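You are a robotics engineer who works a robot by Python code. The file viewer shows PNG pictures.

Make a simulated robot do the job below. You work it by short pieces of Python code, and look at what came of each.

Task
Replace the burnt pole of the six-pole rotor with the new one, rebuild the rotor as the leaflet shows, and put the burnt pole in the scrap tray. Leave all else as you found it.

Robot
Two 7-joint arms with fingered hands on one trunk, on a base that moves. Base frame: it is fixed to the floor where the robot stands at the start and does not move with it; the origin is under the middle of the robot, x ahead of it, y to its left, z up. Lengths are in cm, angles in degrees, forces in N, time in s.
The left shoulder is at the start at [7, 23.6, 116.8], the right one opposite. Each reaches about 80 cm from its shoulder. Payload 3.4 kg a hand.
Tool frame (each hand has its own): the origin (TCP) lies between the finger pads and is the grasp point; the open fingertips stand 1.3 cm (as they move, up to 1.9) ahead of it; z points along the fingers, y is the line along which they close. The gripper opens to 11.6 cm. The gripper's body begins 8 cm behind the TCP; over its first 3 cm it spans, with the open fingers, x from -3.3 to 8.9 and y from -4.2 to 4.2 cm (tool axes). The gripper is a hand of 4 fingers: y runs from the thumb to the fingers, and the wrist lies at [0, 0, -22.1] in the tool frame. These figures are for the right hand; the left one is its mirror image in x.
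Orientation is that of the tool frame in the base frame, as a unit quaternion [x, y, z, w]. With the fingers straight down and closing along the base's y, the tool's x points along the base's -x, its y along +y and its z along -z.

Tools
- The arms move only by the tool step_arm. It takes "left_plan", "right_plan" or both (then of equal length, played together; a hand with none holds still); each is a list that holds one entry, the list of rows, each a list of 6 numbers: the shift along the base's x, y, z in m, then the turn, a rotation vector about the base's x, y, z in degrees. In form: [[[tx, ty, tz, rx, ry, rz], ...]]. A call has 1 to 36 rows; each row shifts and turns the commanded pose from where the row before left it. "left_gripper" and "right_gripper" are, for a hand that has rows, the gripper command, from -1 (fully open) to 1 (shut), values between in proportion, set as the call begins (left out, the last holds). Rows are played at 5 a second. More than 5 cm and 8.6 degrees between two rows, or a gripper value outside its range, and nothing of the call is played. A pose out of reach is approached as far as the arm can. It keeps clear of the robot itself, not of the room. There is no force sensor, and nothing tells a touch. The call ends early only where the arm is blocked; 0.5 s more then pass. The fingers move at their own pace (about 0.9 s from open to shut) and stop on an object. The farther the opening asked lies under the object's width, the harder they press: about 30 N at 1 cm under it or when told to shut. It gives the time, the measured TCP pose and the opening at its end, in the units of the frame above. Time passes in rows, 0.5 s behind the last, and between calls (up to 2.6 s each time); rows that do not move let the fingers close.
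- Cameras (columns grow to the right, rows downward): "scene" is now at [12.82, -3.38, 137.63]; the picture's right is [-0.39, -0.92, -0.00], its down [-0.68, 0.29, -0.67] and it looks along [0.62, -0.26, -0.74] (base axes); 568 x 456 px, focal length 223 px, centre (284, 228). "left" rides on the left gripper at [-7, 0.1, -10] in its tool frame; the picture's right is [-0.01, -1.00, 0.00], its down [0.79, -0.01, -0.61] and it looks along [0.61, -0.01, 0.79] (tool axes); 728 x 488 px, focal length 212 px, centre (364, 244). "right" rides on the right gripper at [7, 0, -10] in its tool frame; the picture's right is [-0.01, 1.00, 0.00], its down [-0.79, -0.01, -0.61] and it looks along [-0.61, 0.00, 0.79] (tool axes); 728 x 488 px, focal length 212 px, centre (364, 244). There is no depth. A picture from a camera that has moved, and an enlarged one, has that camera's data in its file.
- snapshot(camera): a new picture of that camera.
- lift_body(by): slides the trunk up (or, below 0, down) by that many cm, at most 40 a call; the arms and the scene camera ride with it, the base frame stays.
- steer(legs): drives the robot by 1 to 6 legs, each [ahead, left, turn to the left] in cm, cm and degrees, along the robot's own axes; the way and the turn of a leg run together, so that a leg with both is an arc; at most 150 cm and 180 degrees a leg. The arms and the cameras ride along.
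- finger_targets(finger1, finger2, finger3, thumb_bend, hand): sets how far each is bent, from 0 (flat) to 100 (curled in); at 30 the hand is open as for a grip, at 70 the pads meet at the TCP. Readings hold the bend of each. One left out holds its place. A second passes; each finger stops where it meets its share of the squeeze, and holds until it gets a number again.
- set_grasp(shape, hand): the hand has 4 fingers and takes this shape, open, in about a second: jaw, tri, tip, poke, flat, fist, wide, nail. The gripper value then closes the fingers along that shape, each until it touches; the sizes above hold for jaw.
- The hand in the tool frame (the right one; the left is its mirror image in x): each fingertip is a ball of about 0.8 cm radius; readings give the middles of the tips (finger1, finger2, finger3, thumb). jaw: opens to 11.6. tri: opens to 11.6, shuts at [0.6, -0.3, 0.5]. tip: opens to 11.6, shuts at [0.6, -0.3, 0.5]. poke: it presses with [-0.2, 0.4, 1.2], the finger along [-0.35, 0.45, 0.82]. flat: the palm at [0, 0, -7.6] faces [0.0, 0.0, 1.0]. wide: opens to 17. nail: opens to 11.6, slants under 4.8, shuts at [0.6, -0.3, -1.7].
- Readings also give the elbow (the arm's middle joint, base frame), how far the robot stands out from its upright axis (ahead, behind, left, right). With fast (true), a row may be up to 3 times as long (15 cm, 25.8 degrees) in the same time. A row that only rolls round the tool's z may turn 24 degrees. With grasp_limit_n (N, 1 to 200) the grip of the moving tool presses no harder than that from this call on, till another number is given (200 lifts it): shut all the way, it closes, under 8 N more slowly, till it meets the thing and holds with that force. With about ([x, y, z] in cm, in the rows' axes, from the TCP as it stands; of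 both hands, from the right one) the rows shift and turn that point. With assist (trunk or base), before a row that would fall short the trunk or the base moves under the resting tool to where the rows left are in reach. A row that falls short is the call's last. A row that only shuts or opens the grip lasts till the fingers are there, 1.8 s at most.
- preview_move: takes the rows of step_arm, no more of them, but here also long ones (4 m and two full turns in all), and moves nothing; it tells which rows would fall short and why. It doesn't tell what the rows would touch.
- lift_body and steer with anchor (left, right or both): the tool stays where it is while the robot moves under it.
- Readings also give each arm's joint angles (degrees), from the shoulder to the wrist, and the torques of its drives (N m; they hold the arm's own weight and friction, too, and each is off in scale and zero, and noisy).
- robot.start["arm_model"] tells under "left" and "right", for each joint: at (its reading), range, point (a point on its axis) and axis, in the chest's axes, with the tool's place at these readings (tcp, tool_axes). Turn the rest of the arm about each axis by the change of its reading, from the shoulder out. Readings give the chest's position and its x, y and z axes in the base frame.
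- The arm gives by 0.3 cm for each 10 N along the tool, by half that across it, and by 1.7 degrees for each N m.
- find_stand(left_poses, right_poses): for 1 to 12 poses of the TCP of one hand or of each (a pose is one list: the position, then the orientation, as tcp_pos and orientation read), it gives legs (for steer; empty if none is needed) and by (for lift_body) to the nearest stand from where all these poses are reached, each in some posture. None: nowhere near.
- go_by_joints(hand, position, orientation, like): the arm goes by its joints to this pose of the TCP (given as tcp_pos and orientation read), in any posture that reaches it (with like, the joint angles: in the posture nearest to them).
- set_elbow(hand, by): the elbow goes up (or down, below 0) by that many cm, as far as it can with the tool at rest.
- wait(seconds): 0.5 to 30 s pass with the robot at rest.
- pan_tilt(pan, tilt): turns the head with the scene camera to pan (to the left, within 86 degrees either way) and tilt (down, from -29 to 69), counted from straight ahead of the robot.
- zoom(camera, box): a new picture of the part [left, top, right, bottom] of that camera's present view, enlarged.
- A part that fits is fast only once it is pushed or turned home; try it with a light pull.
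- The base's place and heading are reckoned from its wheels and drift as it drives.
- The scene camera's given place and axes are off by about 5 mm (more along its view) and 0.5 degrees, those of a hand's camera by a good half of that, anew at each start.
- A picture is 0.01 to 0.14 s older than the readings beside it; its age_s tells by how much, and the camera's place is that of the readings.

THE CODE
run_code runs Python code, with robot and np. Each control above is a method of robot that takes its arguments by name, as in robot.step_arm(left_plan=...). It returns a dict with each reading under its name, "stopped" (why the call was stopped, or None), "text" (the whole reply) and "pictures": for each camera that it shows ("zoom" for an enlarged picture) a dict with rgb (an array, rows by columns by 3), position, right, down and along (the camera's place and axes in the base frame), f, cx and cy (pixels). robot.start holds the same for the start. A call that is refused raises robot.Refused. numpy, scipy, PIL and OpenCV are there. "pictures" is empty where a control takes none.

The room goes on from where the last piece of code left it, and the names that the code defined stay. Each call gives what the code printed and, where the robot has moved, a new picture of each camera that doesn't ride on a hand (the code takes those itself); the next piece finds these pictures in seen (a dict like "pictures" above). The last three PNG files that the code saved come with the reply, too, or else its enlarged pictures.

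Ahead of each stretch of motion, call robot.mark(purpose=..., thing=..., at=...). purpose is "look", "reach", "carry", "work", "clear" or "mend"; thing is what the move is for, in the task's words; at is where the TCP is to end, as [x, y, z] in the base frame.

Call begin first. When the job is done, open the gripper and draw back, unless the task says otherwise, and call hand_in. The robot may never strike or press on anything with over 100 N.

Request:
begin()

```text
The code runs in /workdir/runs/start0.
time: 0.0
left_tcp_pos: [41.12, -0.86, 106.58]
left_orientation: [0.001, 1.0, 0.001, 0.0]
left_gripper_width: 11.59
left_shape: jaw
left_bend: [30.0, 30.0, 30.0, 30.0]
left_fingertips: [[-1.84, 6.61, 0.49], [1.91, 6.58, 0.48], [1.82, -6.59, 0.56], [-1.91, -6.62, 0.49]]
left_joint angles: [95.1, 14.1, -74.4, 94.6, -83.7, 106.3, -7.9]
left_joint torques: [10.47, 0.79, 5.29, -0.97, 0.04, 0.07, -0.03]
left_elbow: [34.06, 27.58, 120.01]
right_tcp_pos: [35.5, -36.15, 105.21]
right_orientation: [0.001, 1.0, 0.0, -0.001]
right_gripper_width: 11.59
right_shape: jaw
right_bend: [30.0, 30.0, 30.0, 30.0]
right_fingertips: [[1.8, 6.56, 0.49], [-1.94, 6.56, 0.51], [-1.79, -6.6, 0.53], [1.86, -6.58, 0.51]]
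right_joint angles: [8.5, 98.8, 8.4, 123.0, -73.3, 99.1, 124.4]
right_joint torques: [4.6, 7.45, 5.91, -1.48, 0.04, 0.01, -0.04]
right_elbow: [9.29, -50.52, 122.02]
trunk travel left (down, up): [-67.5, 26.5]
robot x, y, heading: [0.14, 0.01, -0.1]
stands out: [50.7, 26.3, 33.7, 57.7]
chest position: [0.27, -0.17, 116.93]
chest axes: [[1.0, 0.0, -0.0023], [0.0, 1.0, 0.0014], [0.0023, -0.0014, 1.0]]
head pan, tilt: [-23.0, 47.6]
at 0 s; pictures: scene
```

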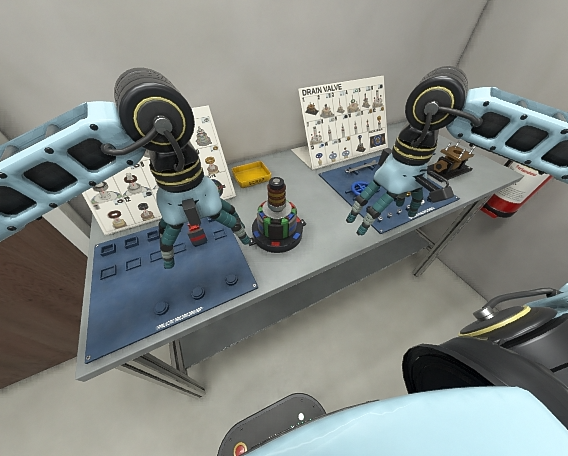

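```python
from PIL import Image
import json
print(robot.start.keys())
print(robot.start["arm_model"])
def save(p,name):
    Image.fromarray(np.asarray(p['rgb']).astype(np.uint8)).save(name)
def info(p):
    return {k:(np.round(v,3).tolist() if k!='rgb' else np.asarray(v).shape) for k,v in p.items() if not isinstance(v,str)}
r=robot.snapshot(camera="left"); pl0=r['pictures']['left']; save(pl0,'l0.png'); print(info(pl0))
r=robot.snapshot(camera="right"); pr0=r['pictures']['right']; save(pr0,'r0.png'); print(info(pr0))
r=robot.zoom(camera="scene",box=[225,155,325,255]); pz=r['pictures']['zoom']; save(pz,'z0.png'); print(info(pz))
print(info(robot.start['pictures']['scene']))
```

```text
dict_keys(['stopped', 'text', 'time', 'left_tcp_pos', 'left_orientation', 'left_gripper_width', 'left_shape', 'left_bend', 'left_fingertips', 'left_joint angles', 'left_joint torques', 'left_elbow', 'right_tcp_pos', 'right_orientation', 'right_gripper_width', 'right_shape', 'right_bend', 'right_fingertips', 'right_joint angles', 'right_joint torques', 'right_elbow', 'trunk travel left (down, up)', 'robot x, y, heading', 'stands out', 'chest position', 'chest axes', 'head pan, tilt', 'pictures', 'arm_model'])
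{'left': {'at': [95.06, 14.08, -74.41, 94.58, -83.67, 106.27, -7.94], 'range': [[-66.0, 170.0], [-23.0, 147.0], [-147.0, 147.0], [2.0, 144.0], [-164.0, 164.0], [-115.0, 115.0], [-172.0, 172.0]], 'point': [[6.73, 17.08, 0.0], [6.73, 23.77, -0.01], [14.66, 25.77, 0.71], [33.75, 27.75, 3.21], [37.83, 19.0, 6.27], [40.54, -0.61, 12.1], [40.56, -0.62, 6.6]], 'axis': [[0.0, -1.0, 0.0014], [-0.0904, 0.0014, 0.9959], [-0.966, -0.2433, -0.0873], [0.1522, -0.2621, -0.953], [-0.1311, 0.9503, -0.2823], [0.9904, 0.138, 0.0045], [-0.0047, 0.0015, 1.0]], 'slides': [False, False, False, False, False, False, False], 'tcp': [40.64, -0.64, -10.05], 'tool_axes': [[-1.0, 0.0002, -0.0047], [0.0002, 1.0, -0.0015], [0.0047, -0.0015, -1.0]]}, 'right': {'at': [8.46, 98.83, 8.44, 123.02, -73.3, 99.14, 124.35], 'range': [[-66.0, 170.0], [-23.0, 147.0], [-147.0, 147.0], [2.0, 144.0], [-164.0, 164.0], [-115.0, 115.0], [-172.0, 172.0]], 'point': [[6.73, -16.75, 0.05], [6.73, -23.44, 0.06], [6.54, -31.55, 1.31], [8.85, -50.4, 5.08], [18.19, -47.32, 7.46], [35.0, -35.81, 10.78], [35.02, -35.83, 5.28]], 'axis': [[0.0, -1.0, 0.0014], [-0.9888, -0.0002, -0.1494], [-0.0229, -0.9879, 0.1531], [-0.2911, 0.1531, 0.9444], [0.8144, 0.5576, 0.1606], [-0.5645, 0.8255, -0.0036], [0.0035, -0.002, -1.0]], 'slides': [False, False, False, False, False, False, False], 'tcp': [35.08, -35.86, -11.36], 'tool_axes': [[-1.0, -0.0002, -0.0035], [-0.0002, 1.0, -0.002], [0.0035, -0.002, -1.0]]}}
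{'position': [48.05, -0.94, 116.55], 'right': [0.01, -1.0, -0.001], 'down': [-0.795, -0.008, 0.606], 'along': [-0.606, -0.005, -0.795], 'f': 212.1, 'cx': 364.0, 'cy': 244.0, 'age_s': 0.046, 'rgb': (488, 728, 3)}
{'position': [28.57, -36.1, 115.11], 'right': [0.007, 1.0, 0.002], 'down': [0.796, -0.007, 0.606], 'along': [0.606, -0.002, -0.796], 'f': 212.1, 'cx': 364.0, 'cy': 244.0, 'age_s': 0.038, 'rgb': (488, 728, 3)}
{'position': [12.82, -3.38, 137.63], 'right': [-0.39, -0.921, -0.0], 'down': [-0.681, 0.289, -0.672], 'along': [0.619, -0.262, -0.74], 'f': 1016.9, 'cx': 325.0, 'cy': 332.9, 'age_s': 0.026, 'rgb': (456, 568, 3)}
{'position': [12.82, -3.38, 137.63], 'right': [-0.39, -0.921, -0.0], 'down': [-0.681, 0.289, -0.672], 'along': [0.619, -0.262, -0.74], 'f': 223.0, 'cx': 284.0, 'cy': 228.0, 'age_s': 0.026, 'rgb': (456, 568, 3)}
at 0 s; pictures: l0.png, r0.png, z0.png
```

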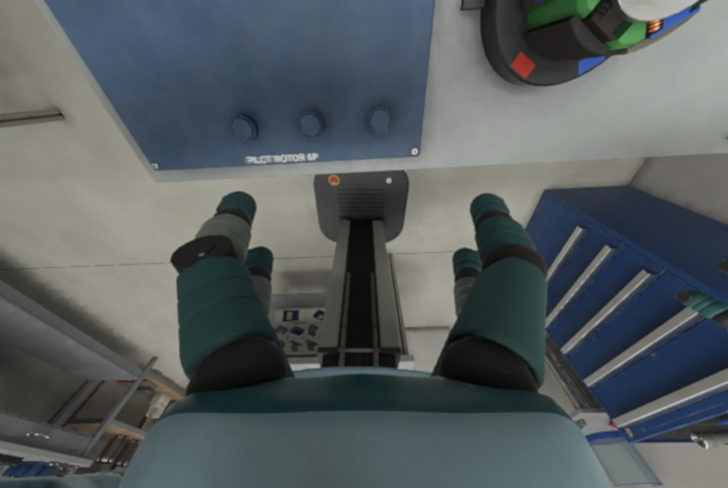

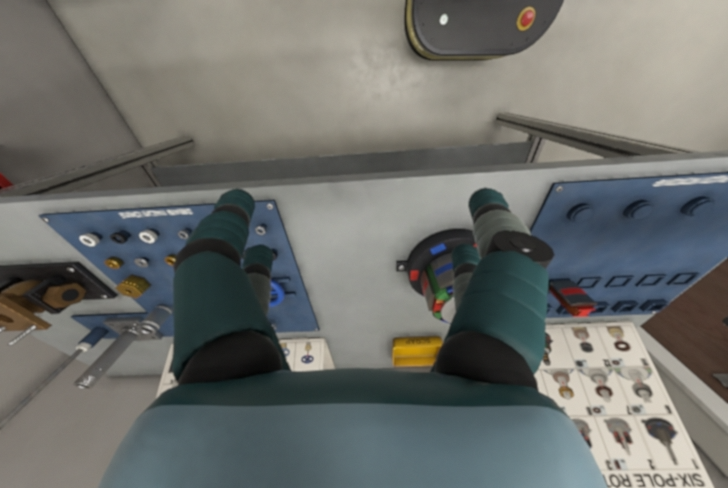

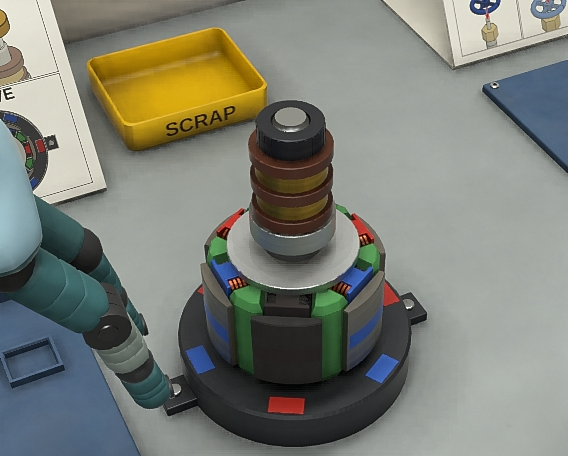

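```python
r=robot.zoom(camera="right",box=[520,300,728,488]); p=r['pictures']['zoom']; Image.fromarray(p['rgb'][::-1,::-1]).save('a.png')
r=robot.zoom(camera="scene",box=[70,140,190,250]); p=r['pictures']['zoom']; save(p,'b.png')
r=robot.zoom(camera="scene",box=[75,205,275,365]); p=r['pictures']['zoom']; save(p,'c.png')
```

```text
at 0 s; pictures: a.png, b.png, c.png
```

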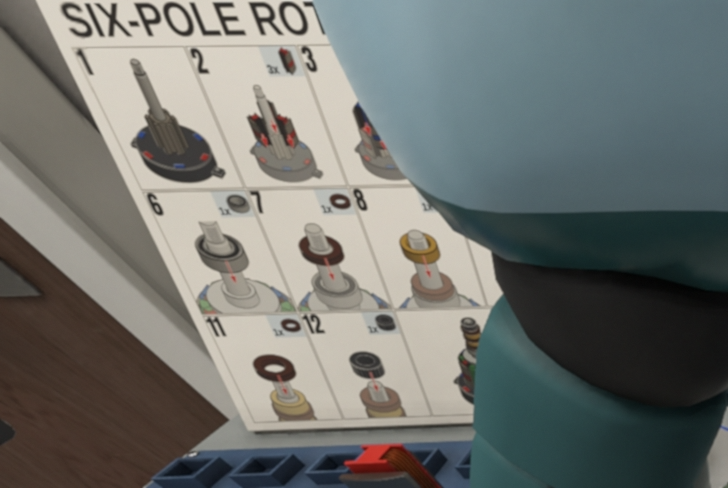

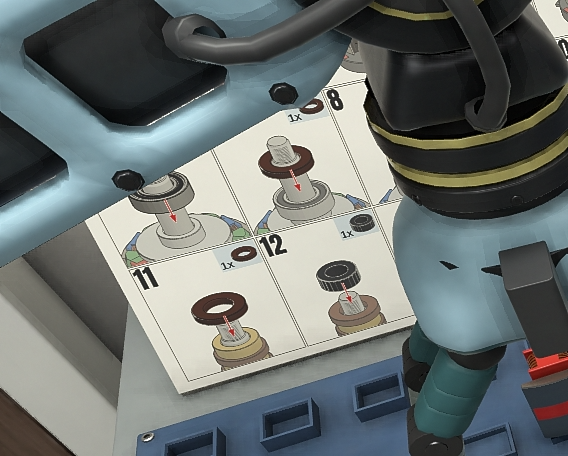

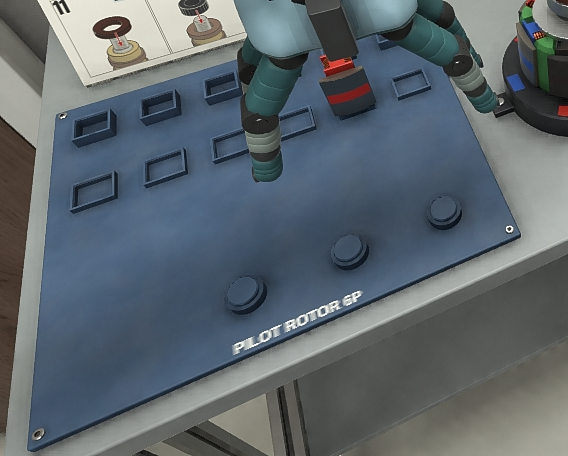

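```python
from scipy.spatial.transform import Rotation as R
def ray(p,u,v):
    d=np.array(p['along'])+np.array(p['right'])*(u-p['cx'])/p['f']+np.array(p['down'])*(v-p['cy'])/p['f']
    return np.array(p['position'],float), d/np.linalg.norm(d)
def tri(*obs):
    A=np.zeros((3,3));b=np.zeros(3)
    for p,u,v in obs:
        o,d=ray(p,u,v);M=np.eye(3)-np.outer(d,d);A+=M;b+=M@o
    x=np.linalg.solve(A,b)
    res=[np.linalg.norm(np.cross(x-ray(p,u,v)[0],ray(p,u,v)[1])) for p,u,v in obs]
    return np.round(x,2),np.round(res,2)
def hit(p,u,v,z):
    o,d=ray(p,u,v);return np.round(o+d*(z-o[2])/d[2],2)
def proj(p,X):
    d=np.array(X,float)-np.array(p['position']);a=d@np.array(p['along'])
    return np.array([p['cx']+p['f']*(d@np.array(p['right']))/a,p['cy']+p['f']*(d@np.array(p['down']))/a])
def zoom(cam,box,name=None):
    p=robot.zoom(camera=cam,box=[int(b) for b in box])['pictures']['zoom']
    if name: save(p,name)
    return p
def snap(cam,name=None):
    p=robot.snapshot(camera=cam)['pictures'][cam]
    if name: save(p,name)
    return p
pc=p
print(tri((pc,509,229),(pl0,415,151.5),(pr0,559,188)))
print(tri((pc,38,434),(pl0,155,166)))
print(tri((pc,444,208),(pl0,379,119),(pr0,578,212)))
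print(tri((pz,286,406),(pl0,523,66)))
pA=zoom('scene',[255,170,305,220],'a.png')
pB=zoom('scene',[245,195,310,260],'b.png')
pC=zoom('left',[450,0,728,130],'c.png')
```

```text
(array([40.84, -7.58, 85.86]), array([0.53, 0.41, 0.27]))
(array([38.41, 28.8 , 86.17]), array([0.26, 0.26]))
(array([44.76, -2.62, 86.13]), array([0.5 , 0.37, 0.32]))
(array([ 49.37, -16.49,  88.71]), array([0.36, 0.36]))
at 0 s; pictures: a.png, b.png, c.png
```

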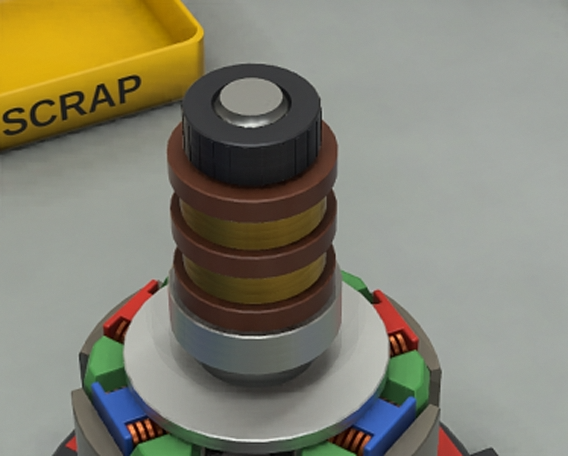

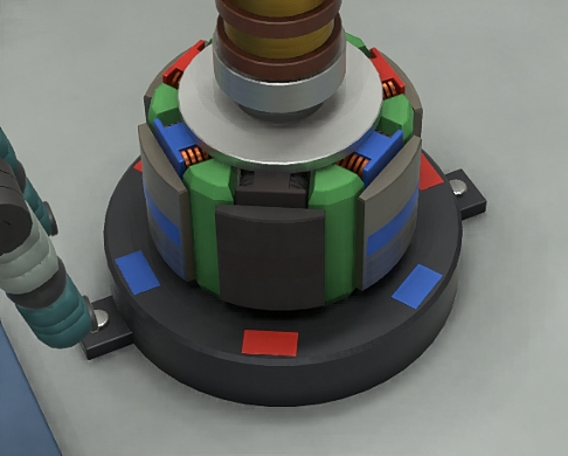

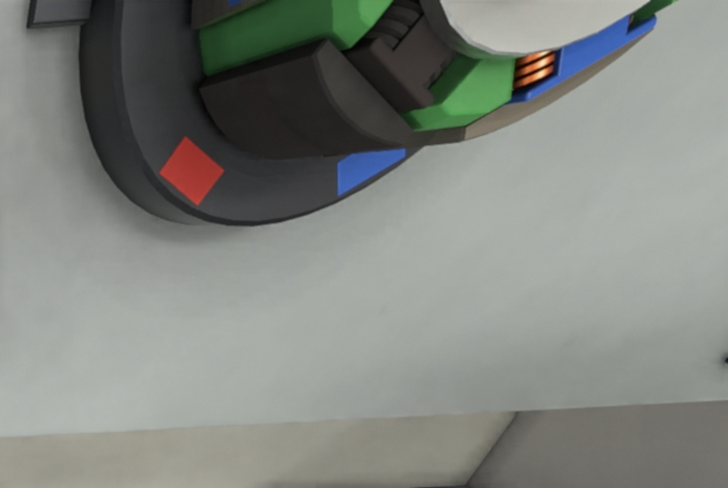

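```python
def rows_lin(dp,rv,n):
    return [[dp[0]/100/n,dp[1]/100/n,dp[2]/100/n,rv[0]/n,rv[1]/n,rv[2]/n] for _ in range(n)]
for dp,rv in [([-8,36,-1],[0,0,0]),([-8,36,-1],[0,0,60]),([-8,36,-1],[0,0,90]),([-8,36,-1],[0,0,-60])]:
    r=robot.preview_move(left_plan=[rows_lin(dp,rv,12)])
    print(dp,rv,r['text'])
print(hit(pA,251,96,103), hit(pB,270,342,88.7))
```

```text
[-8, 36, -1] [0, 0, 0] every row is in reach
left fingertips at the last pose, as now bent (base frame): [[34.9, 41.8, 105.2], [31.1, 41.8, 105.2], [31.1, 28.6, 105.2], [34.9, 28.6, 105.2]]
[-8, 36, -1] [0, 0, 60] every row is in reach
left fingertips at the last pose, as now bent (base frame): [[28.2, 40.1, 105.2], [26.3, 36.8, 105.2], [37.7, 30.2, 105.2], [39.6, 33.5, 105.2]]
[-8, 36, -1] [0, 0, 90] every row is in reach
left fingertips at the last pose, as now bent (base frame): [[26.4, 37.1, 105.2], [26.4, 33.3, 105.2], [39.6, 33.3, 105.2], [39.6, 37.1, 105.2]]
[-8, 36, -1] [0, 0, -60] every row is in reach
left fingertips at the last pose, as now bent (base frame): [[39.6, 36.8, 105.2], [37.7, 40.1, 105.2], [26.3, 33.5, 105.2], [28.2, 30.2, 105.2]]
[ 57.91 -20.33 103.  ] [ 49.21 -16.22  88.7 ]
at 0 s; pictures: scene
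```

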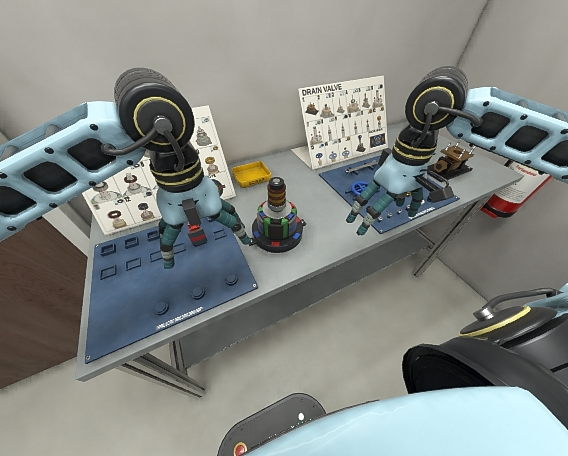

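```python
rows=rows_lin([-8,37,0],[0,0,120],14)
rows=[[a[0],a[1],a[2],0,0,120/14] for a in rows]
print(robot.preview_move(left_plan=[rows])['text'])
robot.mark(purpose="look",thing="leaflet",at=[33.1,36.1,106.6])
r=robot.step_arm(left_plan=[rows]); print(r['text'])
```

```text
every row is in reach
left fingertips at the last pose, as now bent (base frame): [[26.4, 34.5, 106.1], [28.3, 31.2, 106.1], [39.7, 37.8, 106.1], [37.8, 41.1, 106.1]]
time: 3.6
left_tcp_pos: [33.09, 36.2, 106.45]
left_orientation: [0.866, -0.501, -0.001, 0.0]
left_gripper_width: 11.59
left_shape: jaw
left_bend: [30.0, 30.0, 30.0, 30.0]
left_fingertips: [[-1.84, 6.61, 0.49], [1.91, 6.58, 0.48], [1.82, -6.59, 0.56], [-1.91, -6.62, 0.49]]
left_joint angles: [100.4, 92.0, -76.3, 126.7, -75.4, 109.5, 67.1]
left_joint torques: [4.58, -0.69, 4.76, -1.76, 0.16, 0.15, -0.06]
left_elbow: [8.57, 51.18, 118.06]
right_tcp_pos: [35.54, -36.1, 105.4]
right_orientation: [0.001, 1.0, 0.001, -0.001]
right_gripper_width: 11.59
right_shape: jaw
right_bend: [30.0, 30.0, 30.0, 30.0]
right_fingertips: [[1.8, 6.56, 0.49], [-1.94, 6.56, 0.51], [-1.79, -6.6, 0.53], [1.86, -6.58, 0.51]]
right_joint angles: [8.1, 98.8, 8.3, 122.9, -73.5, 98.9, 124.2]
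right_joint torques: [5.28, 6.9, 5.84, -1.36, 0.0, 0.11, 0.01]
right_elbow: [9.39, -50.55, 121.89]
left joints allow a turn about the tool's z of: [230.0, -100.0]
trunk travel left (down, up): [-67.5, 26.5]
robot x, y, heading: [0.14, 0.01, -0.1]
stands out: [41.0, 26.3, 57.4, 57.5]
chest position: [0.04, -0.15, 117.11]
chest axes: [[1.0, 0.0, -0.0016], [0.0, 1.0, 0.0001], [0.0016, -0.0001, 1.0]]
head pan, tilt: [-23.0, 47.6]
at 4 s; pictures: scene
```

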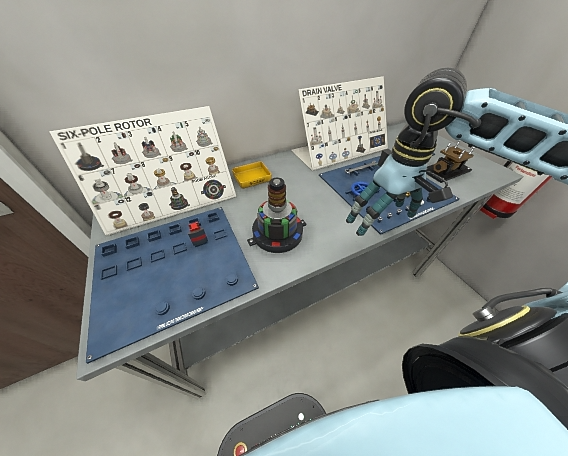

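```python
zoom('scene',[45,100,240,240],'a.png')
zoom('scene',[50,120,145,195],'b.png')
zoom('scene',[130,105,225,181],'c.png')
```

```text
at 4 s; pictures: a.png, b.png, c.png
```

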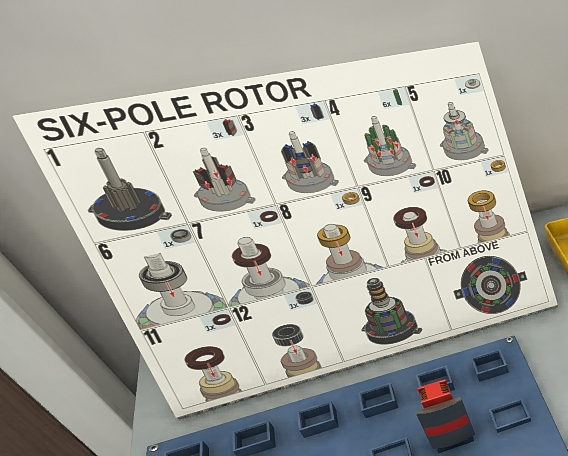

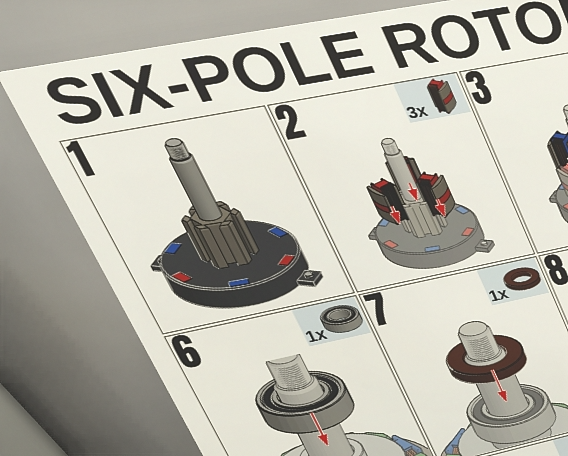

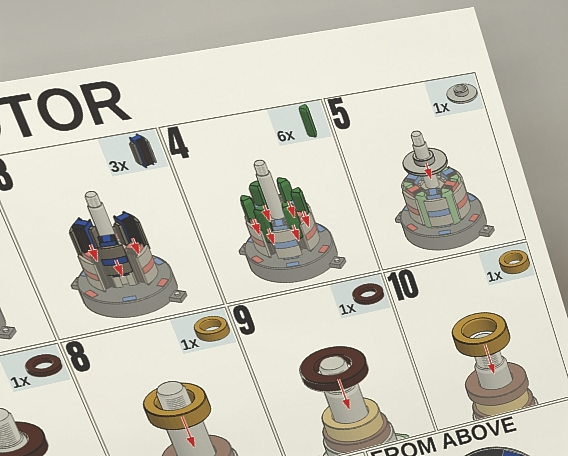

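```python
zoom('scene',[145,145,240,221],'a.png')
zoom('scene',[75,162,170,238],'b.png')
zoom('scene',[150,200,245,276],'c.png')
```

```text
at 4 s; pictures: a.png, b.png, c.png
```

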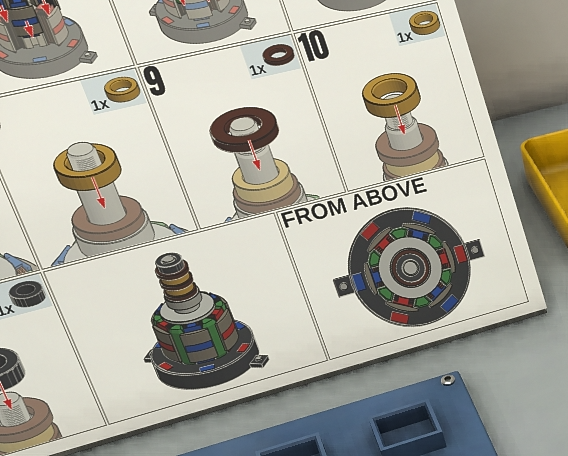

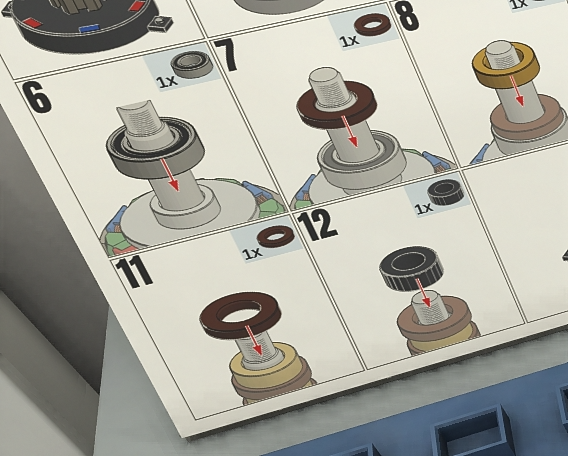

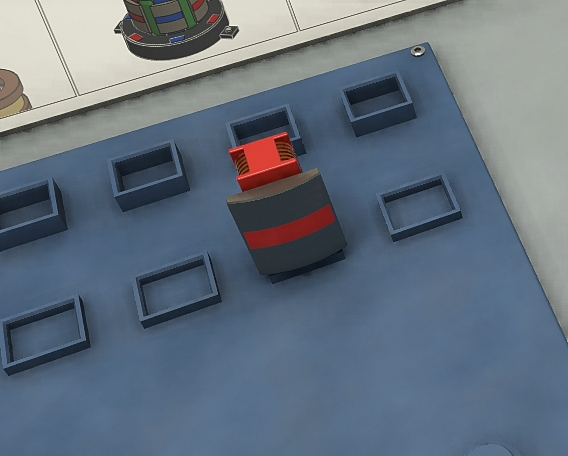

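```python
def crop(p,box,k=3,name=None):
    im=Image.fromarray(np.asarray(p['rgb']).astype(np.uint8)).crop(box)
    im=im.resize((int(im.width*k),int(im.height*k)),Image.BICUBIC)
    if name: im.save(name)
    return im
p=zoom('scene',[65,120,160,196]); crop(p,(50,20,568,260),2.4,'a.png')
p=zoom('scene',[130,105,225,181]); crop(p,(50,60,500,330),2.8,'b.png')
pl1=snap('left','c.png'); print(info(pl1))
```

```text
{'position': [29.66, 42.07, 116.54], 'right': [0.862, 0.507, -0.003], 'down': [0.406, -0.687, 0.603], 'along': [0.304, -0.521, -0.798], 'f': 212.1, 'cx': 364.0, 'cy': 244.0, 'age_s': 0.029, 'rgb': (488, 728, 3)}
at 4 s; pictures: a.png, b.png, c.png
```

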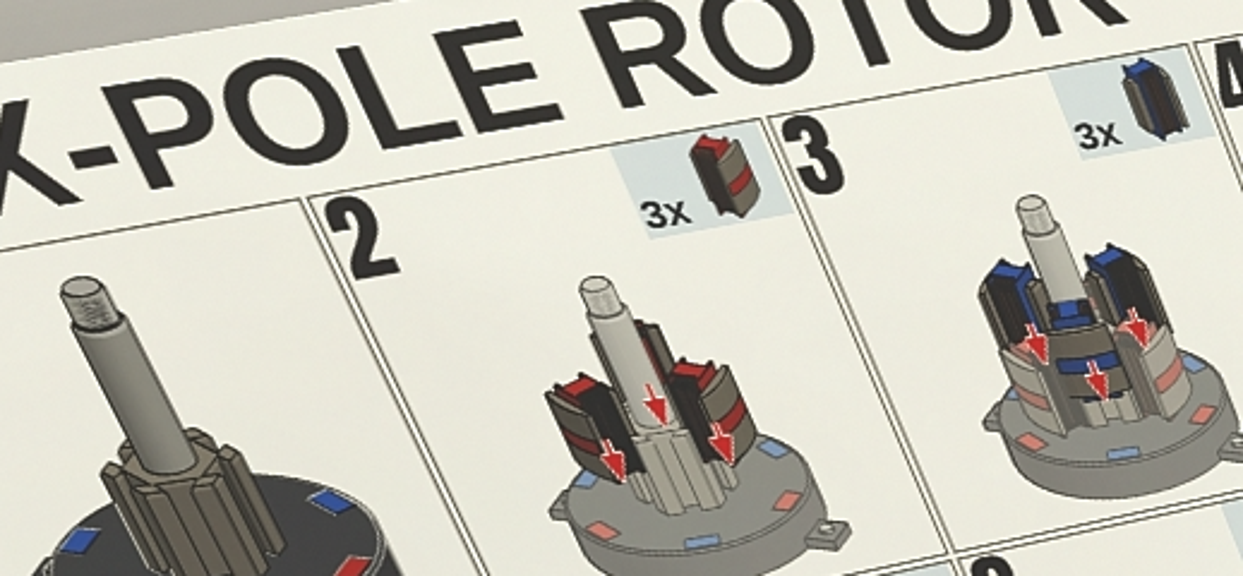

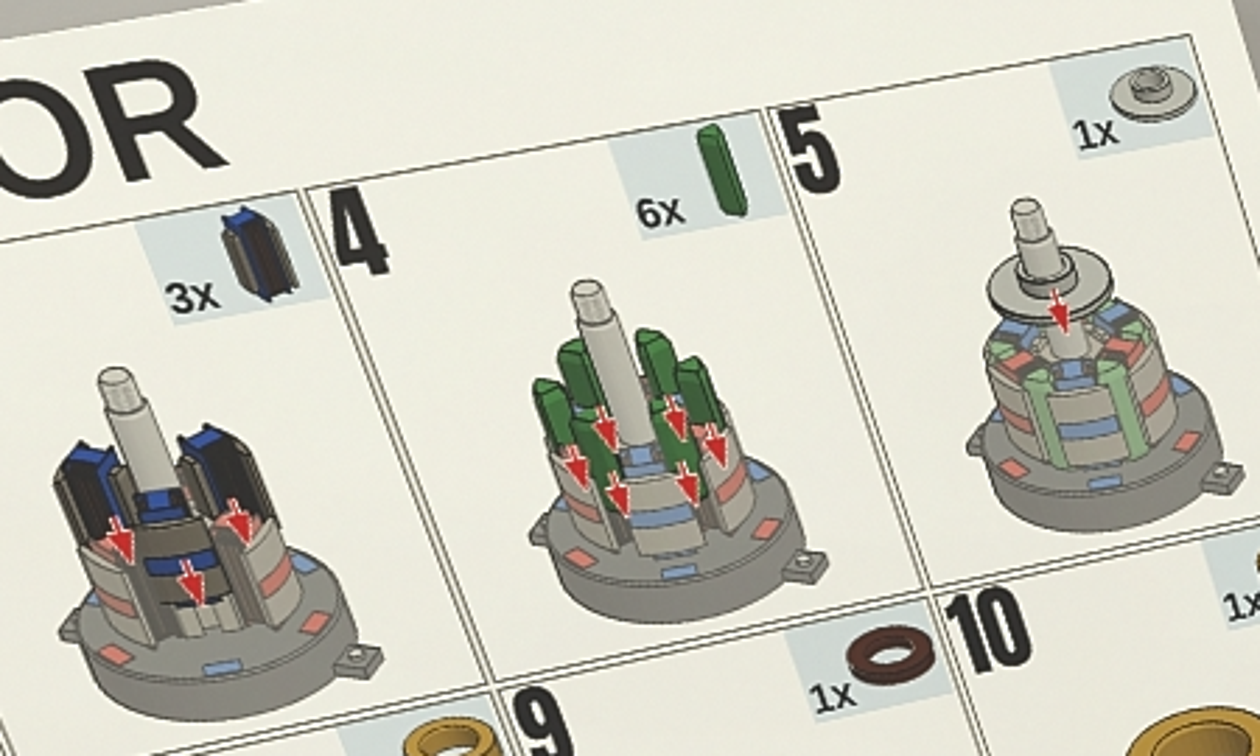

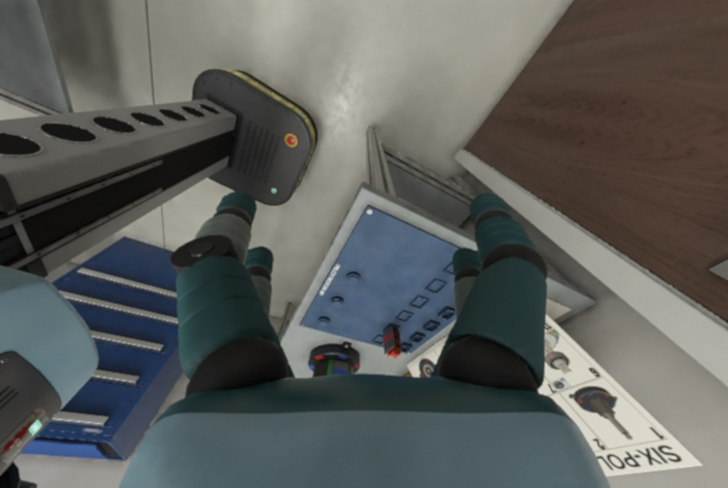

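```python
pM=zoom('scene',[150,255,245,331]); crop(pM,(0,0,568,456),2,'a.png')
pR=zoom('scene',[230,174,325,255]); crop(pR,(130,0,480,456),2.4,'b.png'); print(info(pR))
pT=zoom('scene',[255,172,300,217]); crop(pT,(0,0,568,456),2,'c.png'); print(info(pT))
```

```text
{'position': [12.73, -3.2, 137.8], 'right': [-0.39, -0.921, 0.0], 'down': [-0.681, 0.288, -0.673], 'along': [0.62, -0.263, -0.74], 'f': 1255.5, 'cx': 320.6, 'cy': 304.0, 'age_s': 0.043, 'rgb': (456, 568, 3)}
{'position': [12.73, -3.2, 137.8], 'right': [-0.39, -0.921, 0.0], 'down': [-0.681, 0.288, -0.673], 'along': [0.62, -0.263, -0.74], 'f': 2259.9, 'cx': 349.9, 'cy': 567.5, 'age_s': 0.043, 'rgb': (456, 568, 3)}
at 4 s; pictures: a.png, b.png, c.png
```

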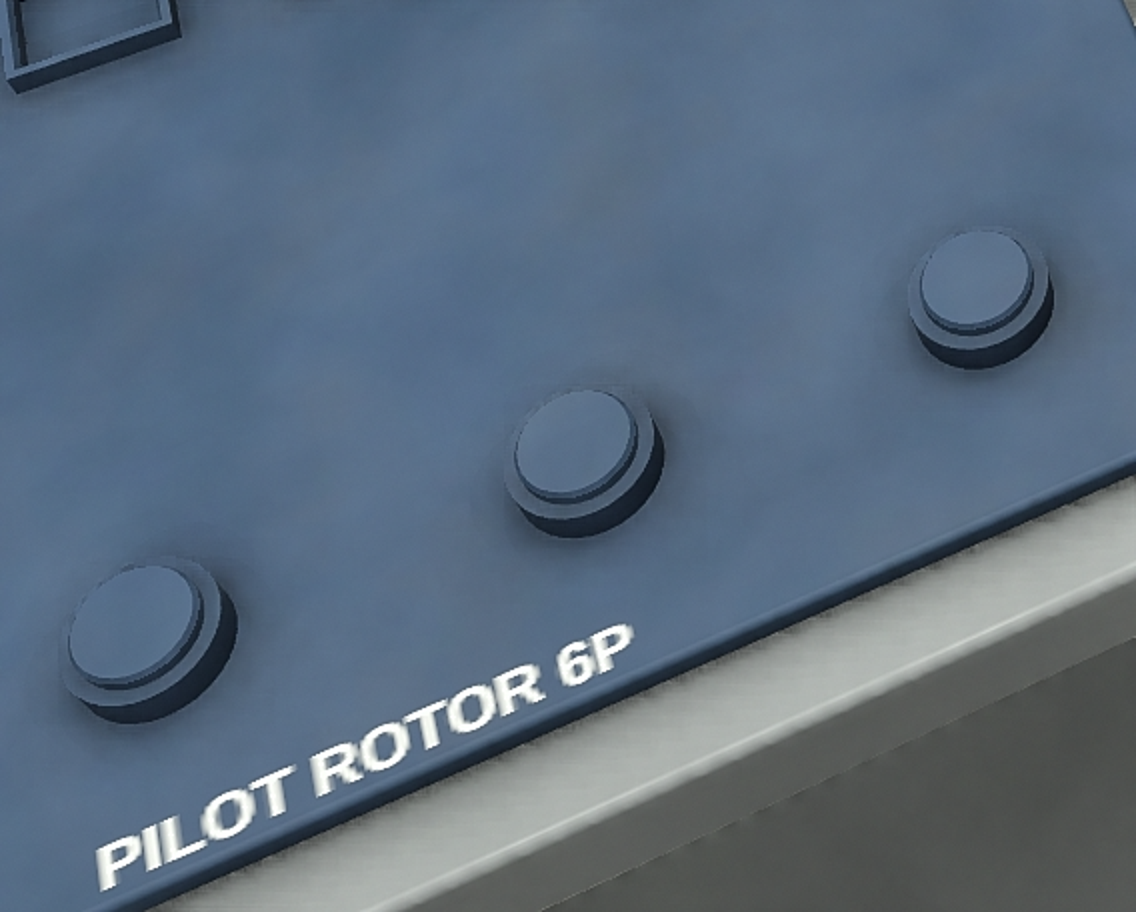

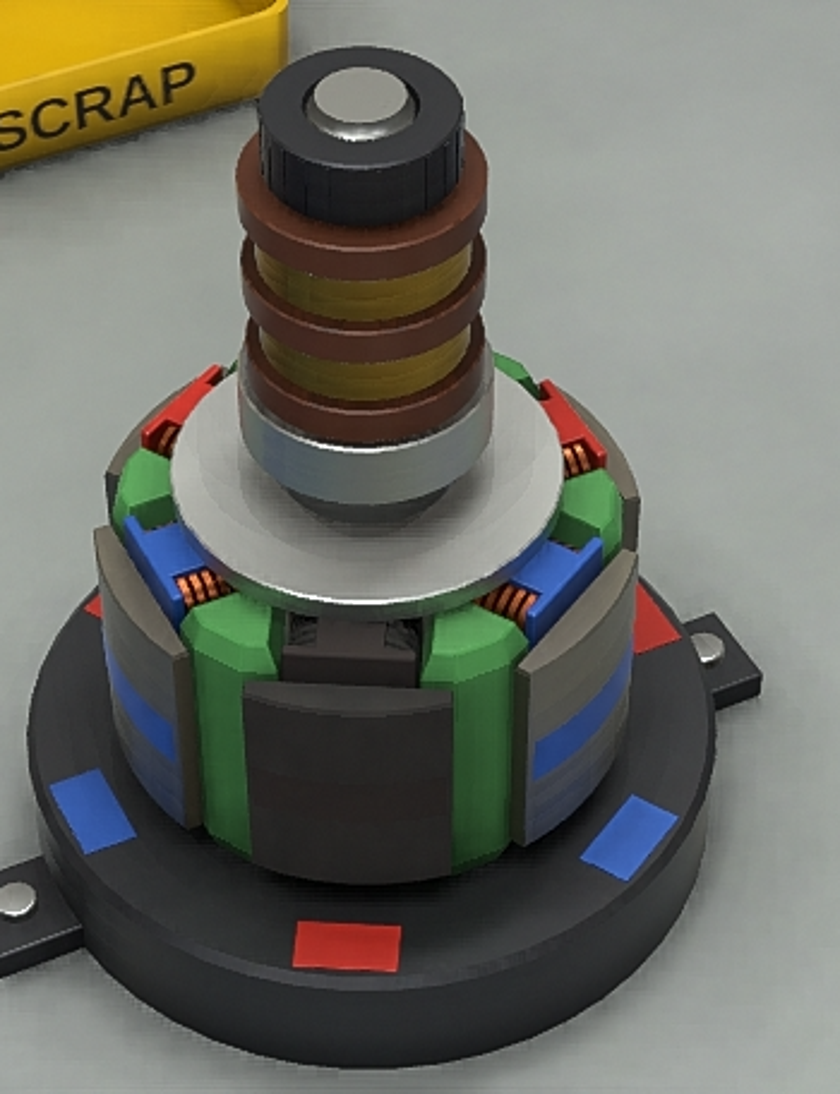

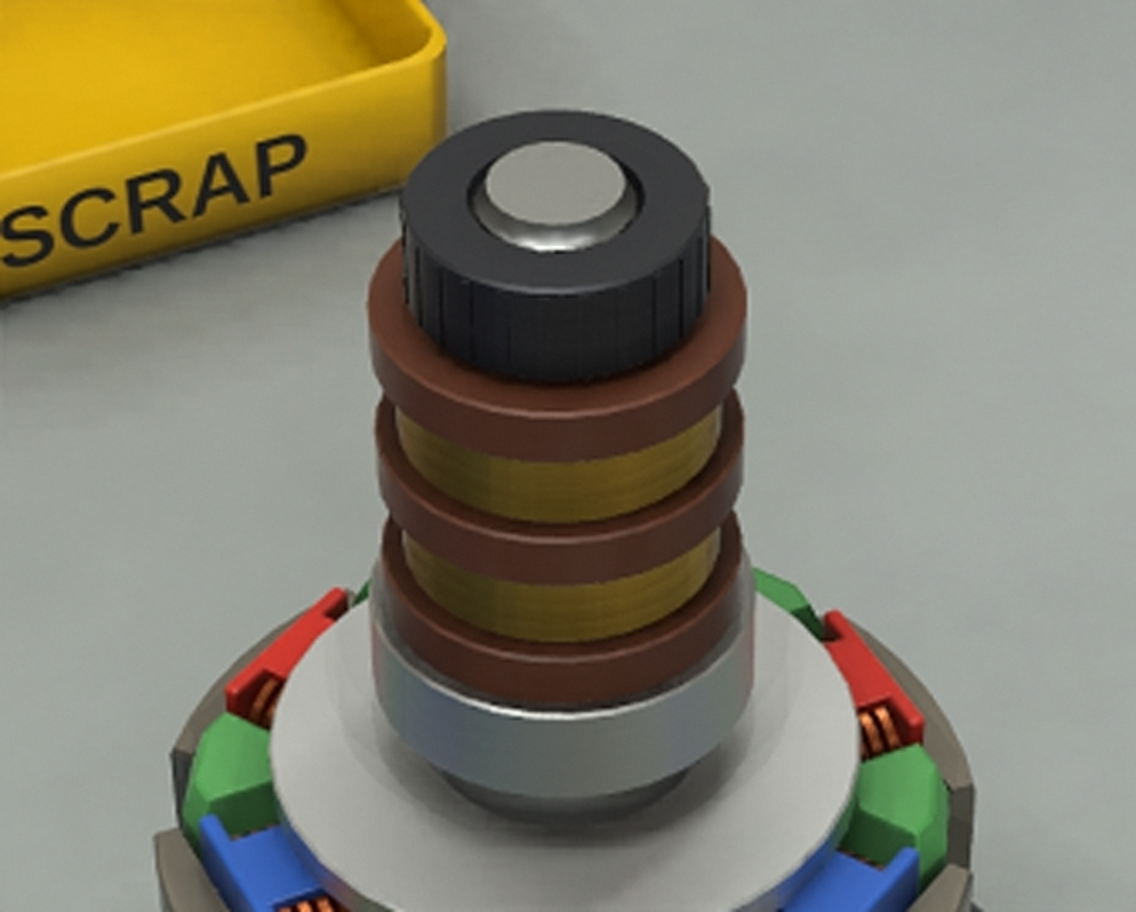

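```python
from scipy.optimize import least_squares
def uc(pts,box,k): return [(box[0]+u/k,box[1]+v/k) for u,v in pts]
def circ_z(p,pts,z):
    P=np.array([ (lambda o,d:o+d*(z-o[2])/d[2])(*ray(p,u,v))[:2] for u,v in pts])
    s=least_squares(lambda x:np.linalg.norm(P-x[:2],axis=1)-x[2],[*P.mean(0),2])
    return np.round(s.x,3),np.round(np.abs(s.fun).max(),3)
def circ_axis(p,pts,c,z0=98):
    def f(x):
        P=np.array([ (lambda o,d:o+d*(x[0]-o[2])/d[2])(*ray(p,u,v))[:2] for u,v in pts])
        return np.linalg.norm(P-np.array(c),axis=1)-x[1]
    s=least_squares(f,[z0,2]); return np.round(s.x,3),np.round(np.abs(s.fun).max(),3)
B=(130,0);k=2.4
marks=uc([(347,946),(93,811),(629,837)],B,k)
for z in (88.2,88.7): print(circ_z(pR,marks,z),[hit(pR,u,v,z) for u,v in marks])
base_top=uc([(30,740),(60,850),(150,935),(350,982),(560,935),(680,830),(714,730)],B,k)
base_bot=uc([(85,950),(200,1035),(370,1068),(550,1020),(670,915)],B,k)
print(circ_z(pR,base_top,88.5)); c=circ_z(pR,base_top,88.5)[0][:2]
print('bot',circ_axis(pR,base_bot,c,86))
B=(0,0);k=2
items={'nut top':[(402,195),(450,265),(555,293),(660,265),(709,195),(555,110),(450,133),(660,133)],
'shaft top':[(486,182),(556,224),(627,182),(556,140)],
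'nut hole':[(468,198),(556,253),(643,198)],
'nut bot':[(405,300),(450,353),(557,381),(660,353),(708,300)],
'ins3 top':[(368,305),(420,380),(557,413),(695,380),(747,305)],
'ins3 bot':[(372,360),(430,432),(557,462),(690,430),(744,360)],
'slip2 bot':[(400,445),(460,505),(560,522),(660,503),(718,445)],
'ins2 top':[(377,435),(430,505),(560,538),(690,505),(743,435)],
'ins2 bot':[(382,490),(440,557),(560,584),(685,555),(740,490)],
'slip1 bot':[(408,565),(460,620),(562,641),(660,620),(718,565)],
'ins1 top':[(383,560),(440,628),(562,657),(685,628),(741,560)],
'brg top':[(372,615),(430,685),(563,714),(695,685),(753,615)],
'brg bot':[(377,695),(440,767),(565,795),(690,767),(751,695)]}
for n,pts in items.items(): print(n,circ_axis(pT,uc(pts,B,k),c))
print('plate',circ_axis(pR,uc([(171,470),(230,565),(367,603),(505,565),(564,470)],(130,0),2.4),c))
print('shoe top',circ_axis(pR,uc([(246,697),(350,714),(451,702),(176,660),(98,545),(530,678),(634,570)],(130,0),2.4),c))
print('shoe bot',circ_axis(pR,uc([(254,866),(355,884),(451,871),(190,826),(528,845)],(130,0),2.4),c))
pegs={'1':[(920,281),(977,231),(1030,281),(975,329)],'2':[(515,450),(580,391),(632,437),(570,493)],'3':[(69,632),(140,566),(196,615),(128,683)]}
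pegb={'1':[(908,292),(1049,285),(978,349)],'2':[(505,465),(654,445),(573,518)],'3':[(60,650),(223,620),(133,706)]}
for n in pegs: print(n,circ_z(pM,uc(pegs[n],(0,0),2),86.8),circ_z(pM,uc(pegb[n],(0,0),2),86.5))
```

```text
(array([ 55.575, -19.332,   6.722]), np.float64(0.0)) [array([ 49.56, -16.34,  88.2 ]), array([ 55.17, -12.62,  88.2 ]), array([ 49.96, -23.03,  88.2 ])]
(array([ 55.144, -19.17 ,   6.654]), np.float64(0.0)) [array([ 49.19, -16.2 ,  88.7 ]), array([ 54.75, -12.53,  88.7 ]), array([ 49.59, -22.83,  88.7 ])]
(array([ 55.292, -19.131,   7.599]), np.float64(0.118))
bot (array([85.567,  7.559]), np.float64(0.096))
nut top (array([104.83 ,   1.861]), np.float64(0.216))
shaft top (array([105.069,   0.867]), np.float64(0.24))
nut hole (array([101.463,   4.343]), np.float64(0.905))
nut bot (array([98.772,  5.364]), np.float64(1.206))
ins3 top (array([103.383,   2.355]), np.float64(0.207))
ins3 bot (array([97.577,  5.419]), np.float64(1.541))
slip2 bot (array([95.784,  5.824]), np.float64(1.095))
ins2 top (array([96.233,  5.413]), np.float64(1.569))
ins2 bot (array([94.895,  5.827]), np.float64(1.419))
slip1 bot (array([99.524,  2.094]), np.float64(0.191))
ins1 top (array([99.493,  2.367]), np.float64(0.178))
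brg top (array([98.677,  2.57 ]), np.float64(0.174))
brg bot (array([97.263,  2.56 ]), np.float64(0.159))
plate (array([95.97,  4.  ]), np.float64(0.142))
shoe top (array([94.527,  5.62 ]), np.float64(0.179))
shoe bot (array([88.996,  5.37 ]), np.float64(0.138))
1 (array([44.664, -2.149,  1.186]), np.float64(0.006)) (array([44.664, -2.174,  1.508]), np.float64(0.0))
2 (array([44.21 ,  6.345,  1.155]), np.float64(0.017)) (array([44.157,  6.307,  1.496]), np.float64(0.0))
3 (array([43.664, 14.867,  1.201]), np.float64(0.011)) (array([43.622, 14.8  ,  1.519]), np.float64(0.0))
at 4 s; pictures: none, as the robot has not moved
```

```python
ps=snap('scene')
print('estop',tri((ps,240,449),(pl0,333,180),(pr0,527,17),(pl1,291,140)))
for uv in [(300,393),(318,402),(270,402)]: print(hit(ps,*uv,20))
print('table edge',hit(ps,78,377,85.5),hit(ps,300,275,85.5))
print('tray',[hit(ps,*uv,88) for uv in [(231,167),(260,160),(271,174),(240,183)]])
print('nests',[hit(ps,*uv,87.3) for uv in [(213,216),(193,222),(174,229)]],[hit(ps,*uv,86.5) for uv in [(220,235),(200,242),(180,249)]])
p=zoom('scene',[335,130,455,245]); crop(p,(0,0,568,456),2,'a.png')
p=zoom('scene',[60,250,400,456]); crop(p,(0,0,568,456),2,'b.png')
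q=[0,1,0,0]
r=robot.find_stand(right_poses=[[55.3,-19.2,114]+q,[55.3,-19.2,96]+q,[74,-18,92]+q,[64,2.5,93]+q,[50,10,88]+q]); print(r['text'])
```

```text
estop (array([13.93, 12.43, 25.73]), array([0.84, 0.03, 0.59, 0.28]))
[ 21.08 -14.22  20.  ]
[ 15.4  -19.82  20.  ]
[23.23 -1.36 20.  ]
table edge [35.82 31.09 85.5 ] [ 39.32 -19.13  85.5 ]
tray [array([ 93.3 , -14.24,  88.  ]), array([ 93.75, -26.68,  88.  ]), array([ 82.46, -27.32,  88.  ]), array([ 81.52, -14.72,  88.  ])]
nests [array([68.77, -2.16, 87.3 ]), array([68.52,  4.14, 87.3 ]), array([67.74,  9.88, 87.3 ])] [array([60.62, -2.51, 86.5 ]), array([60.22,  3.48, 86.5 ]), array([59.84,  9.16, 86.5 ])]
legs: [[22.5, 0.0, 0.0]]
by: 0.0
at 4 s; pictures: scene, a.png, b.png
```

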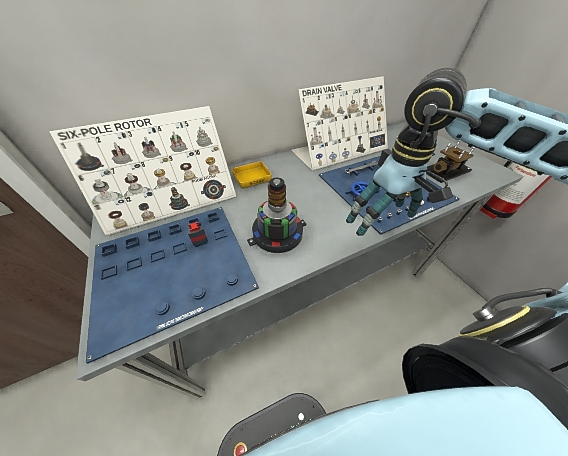

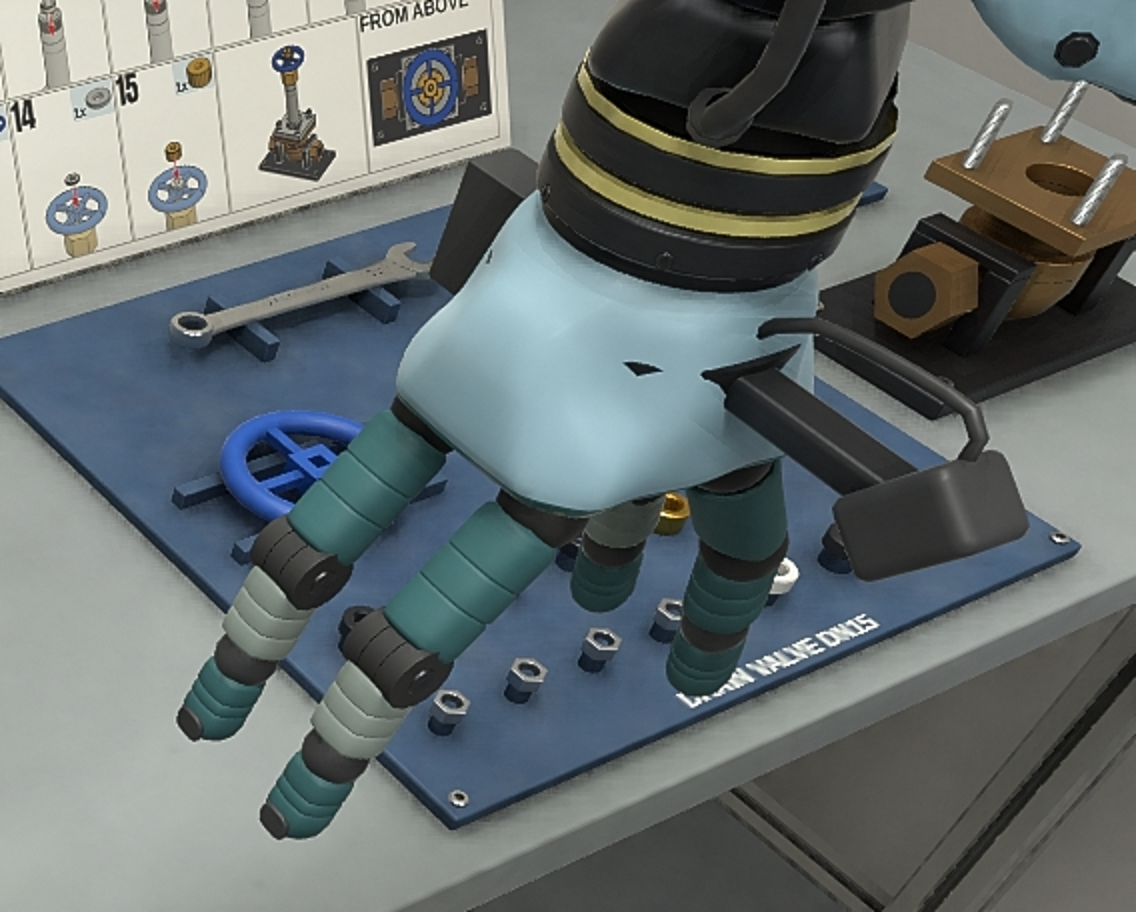

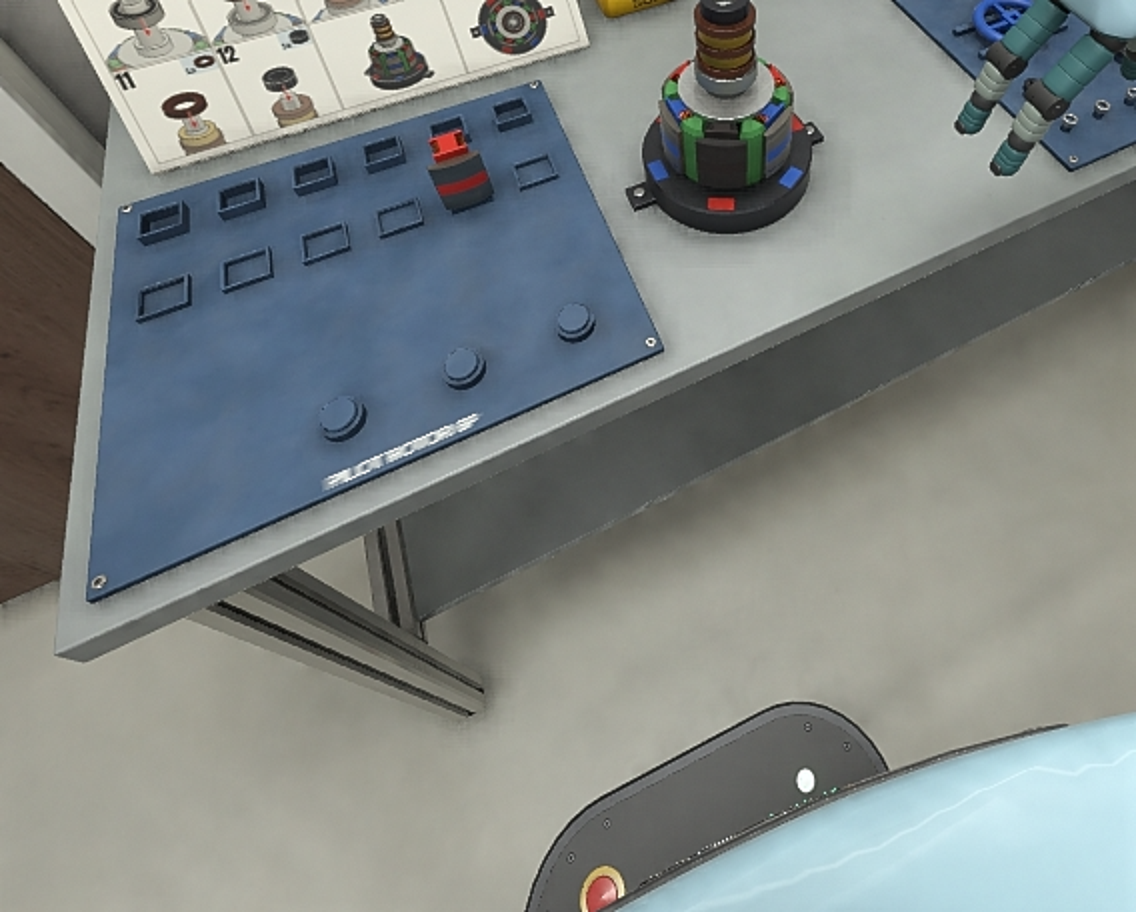

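```python
robot.mark(purpose="reach",thing="six-pole rotor",at=[49.5,-31.1,105.4])
r=robot.steer(legs=[[14,5,0]]); print(r['text'])
pr1=snap('right','a.png')
```

```text
time: 5.7
left_tcp_pos: [47.24, 41.33, 106.64]
left_orientation: [0.865, -0.501, -0.001, -0.001]
left_gripper_width: 11.59
left_shape: jaw
left_bend: [30.0, 30.0, 30.0, 30.0]
left_fingertips: [[-1.84, 6.61, 0.49], [1.91, 6.58, 0.48], [1.82, -6.59, 0.56], [-1.91, -6.62, 0.49]]
left_joint angles: [100.4, 92.2, -76.3, 126.8, -75.3, 109.5, 67.1]
left_joint torques: [3.95, -1.65, 4.32, -1.95, -0.03, 0.02, -0.04]
left_elbow: [23.01, 56.11, 117.98]
right_tcp_pos: [49.64, -30.93, 105.16]
right_orientation: [0.002, 1.0, 0.001, -0.001]
right_gripper_width: 11.59
right_shape: jaw
right_bend: [30.0, 30.0, 30.0, 30.0]
right_fingertips: [[1.8, 6.56, 0.49], [-1.94, 6.56, 0.51], [-1.79, -6.6, 0.53], [1.86, -6.58, 0.51]]
right_joint angles: [8.2, 98.7, 8.3, 122.9, -73.5, 98.9, 124.2]
right_joint torques: [4.19, 7.62, 5.93, -1.56, 0.1, -0.07, -0.07]
right_elbow: [23.39, -45.71, 121.66]
trunk travel left (down, up): [-67.7, 26.3]
robot x, y, heading: [13.74, 5.02, -0.2]
stands out: [40.9, 26.3, 57.4, 57.5]
chest position: [14.22, 5.1, 116.97]
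chest axes: [[1.0, -0.0015, -0.0008], [0.0015, 1.0, 0.0002], [0.0008, -0.0002, 1.0]]
head pan, tilt: [-23.0, 47.6]
at 6 s; pictures: scene, a.png
```

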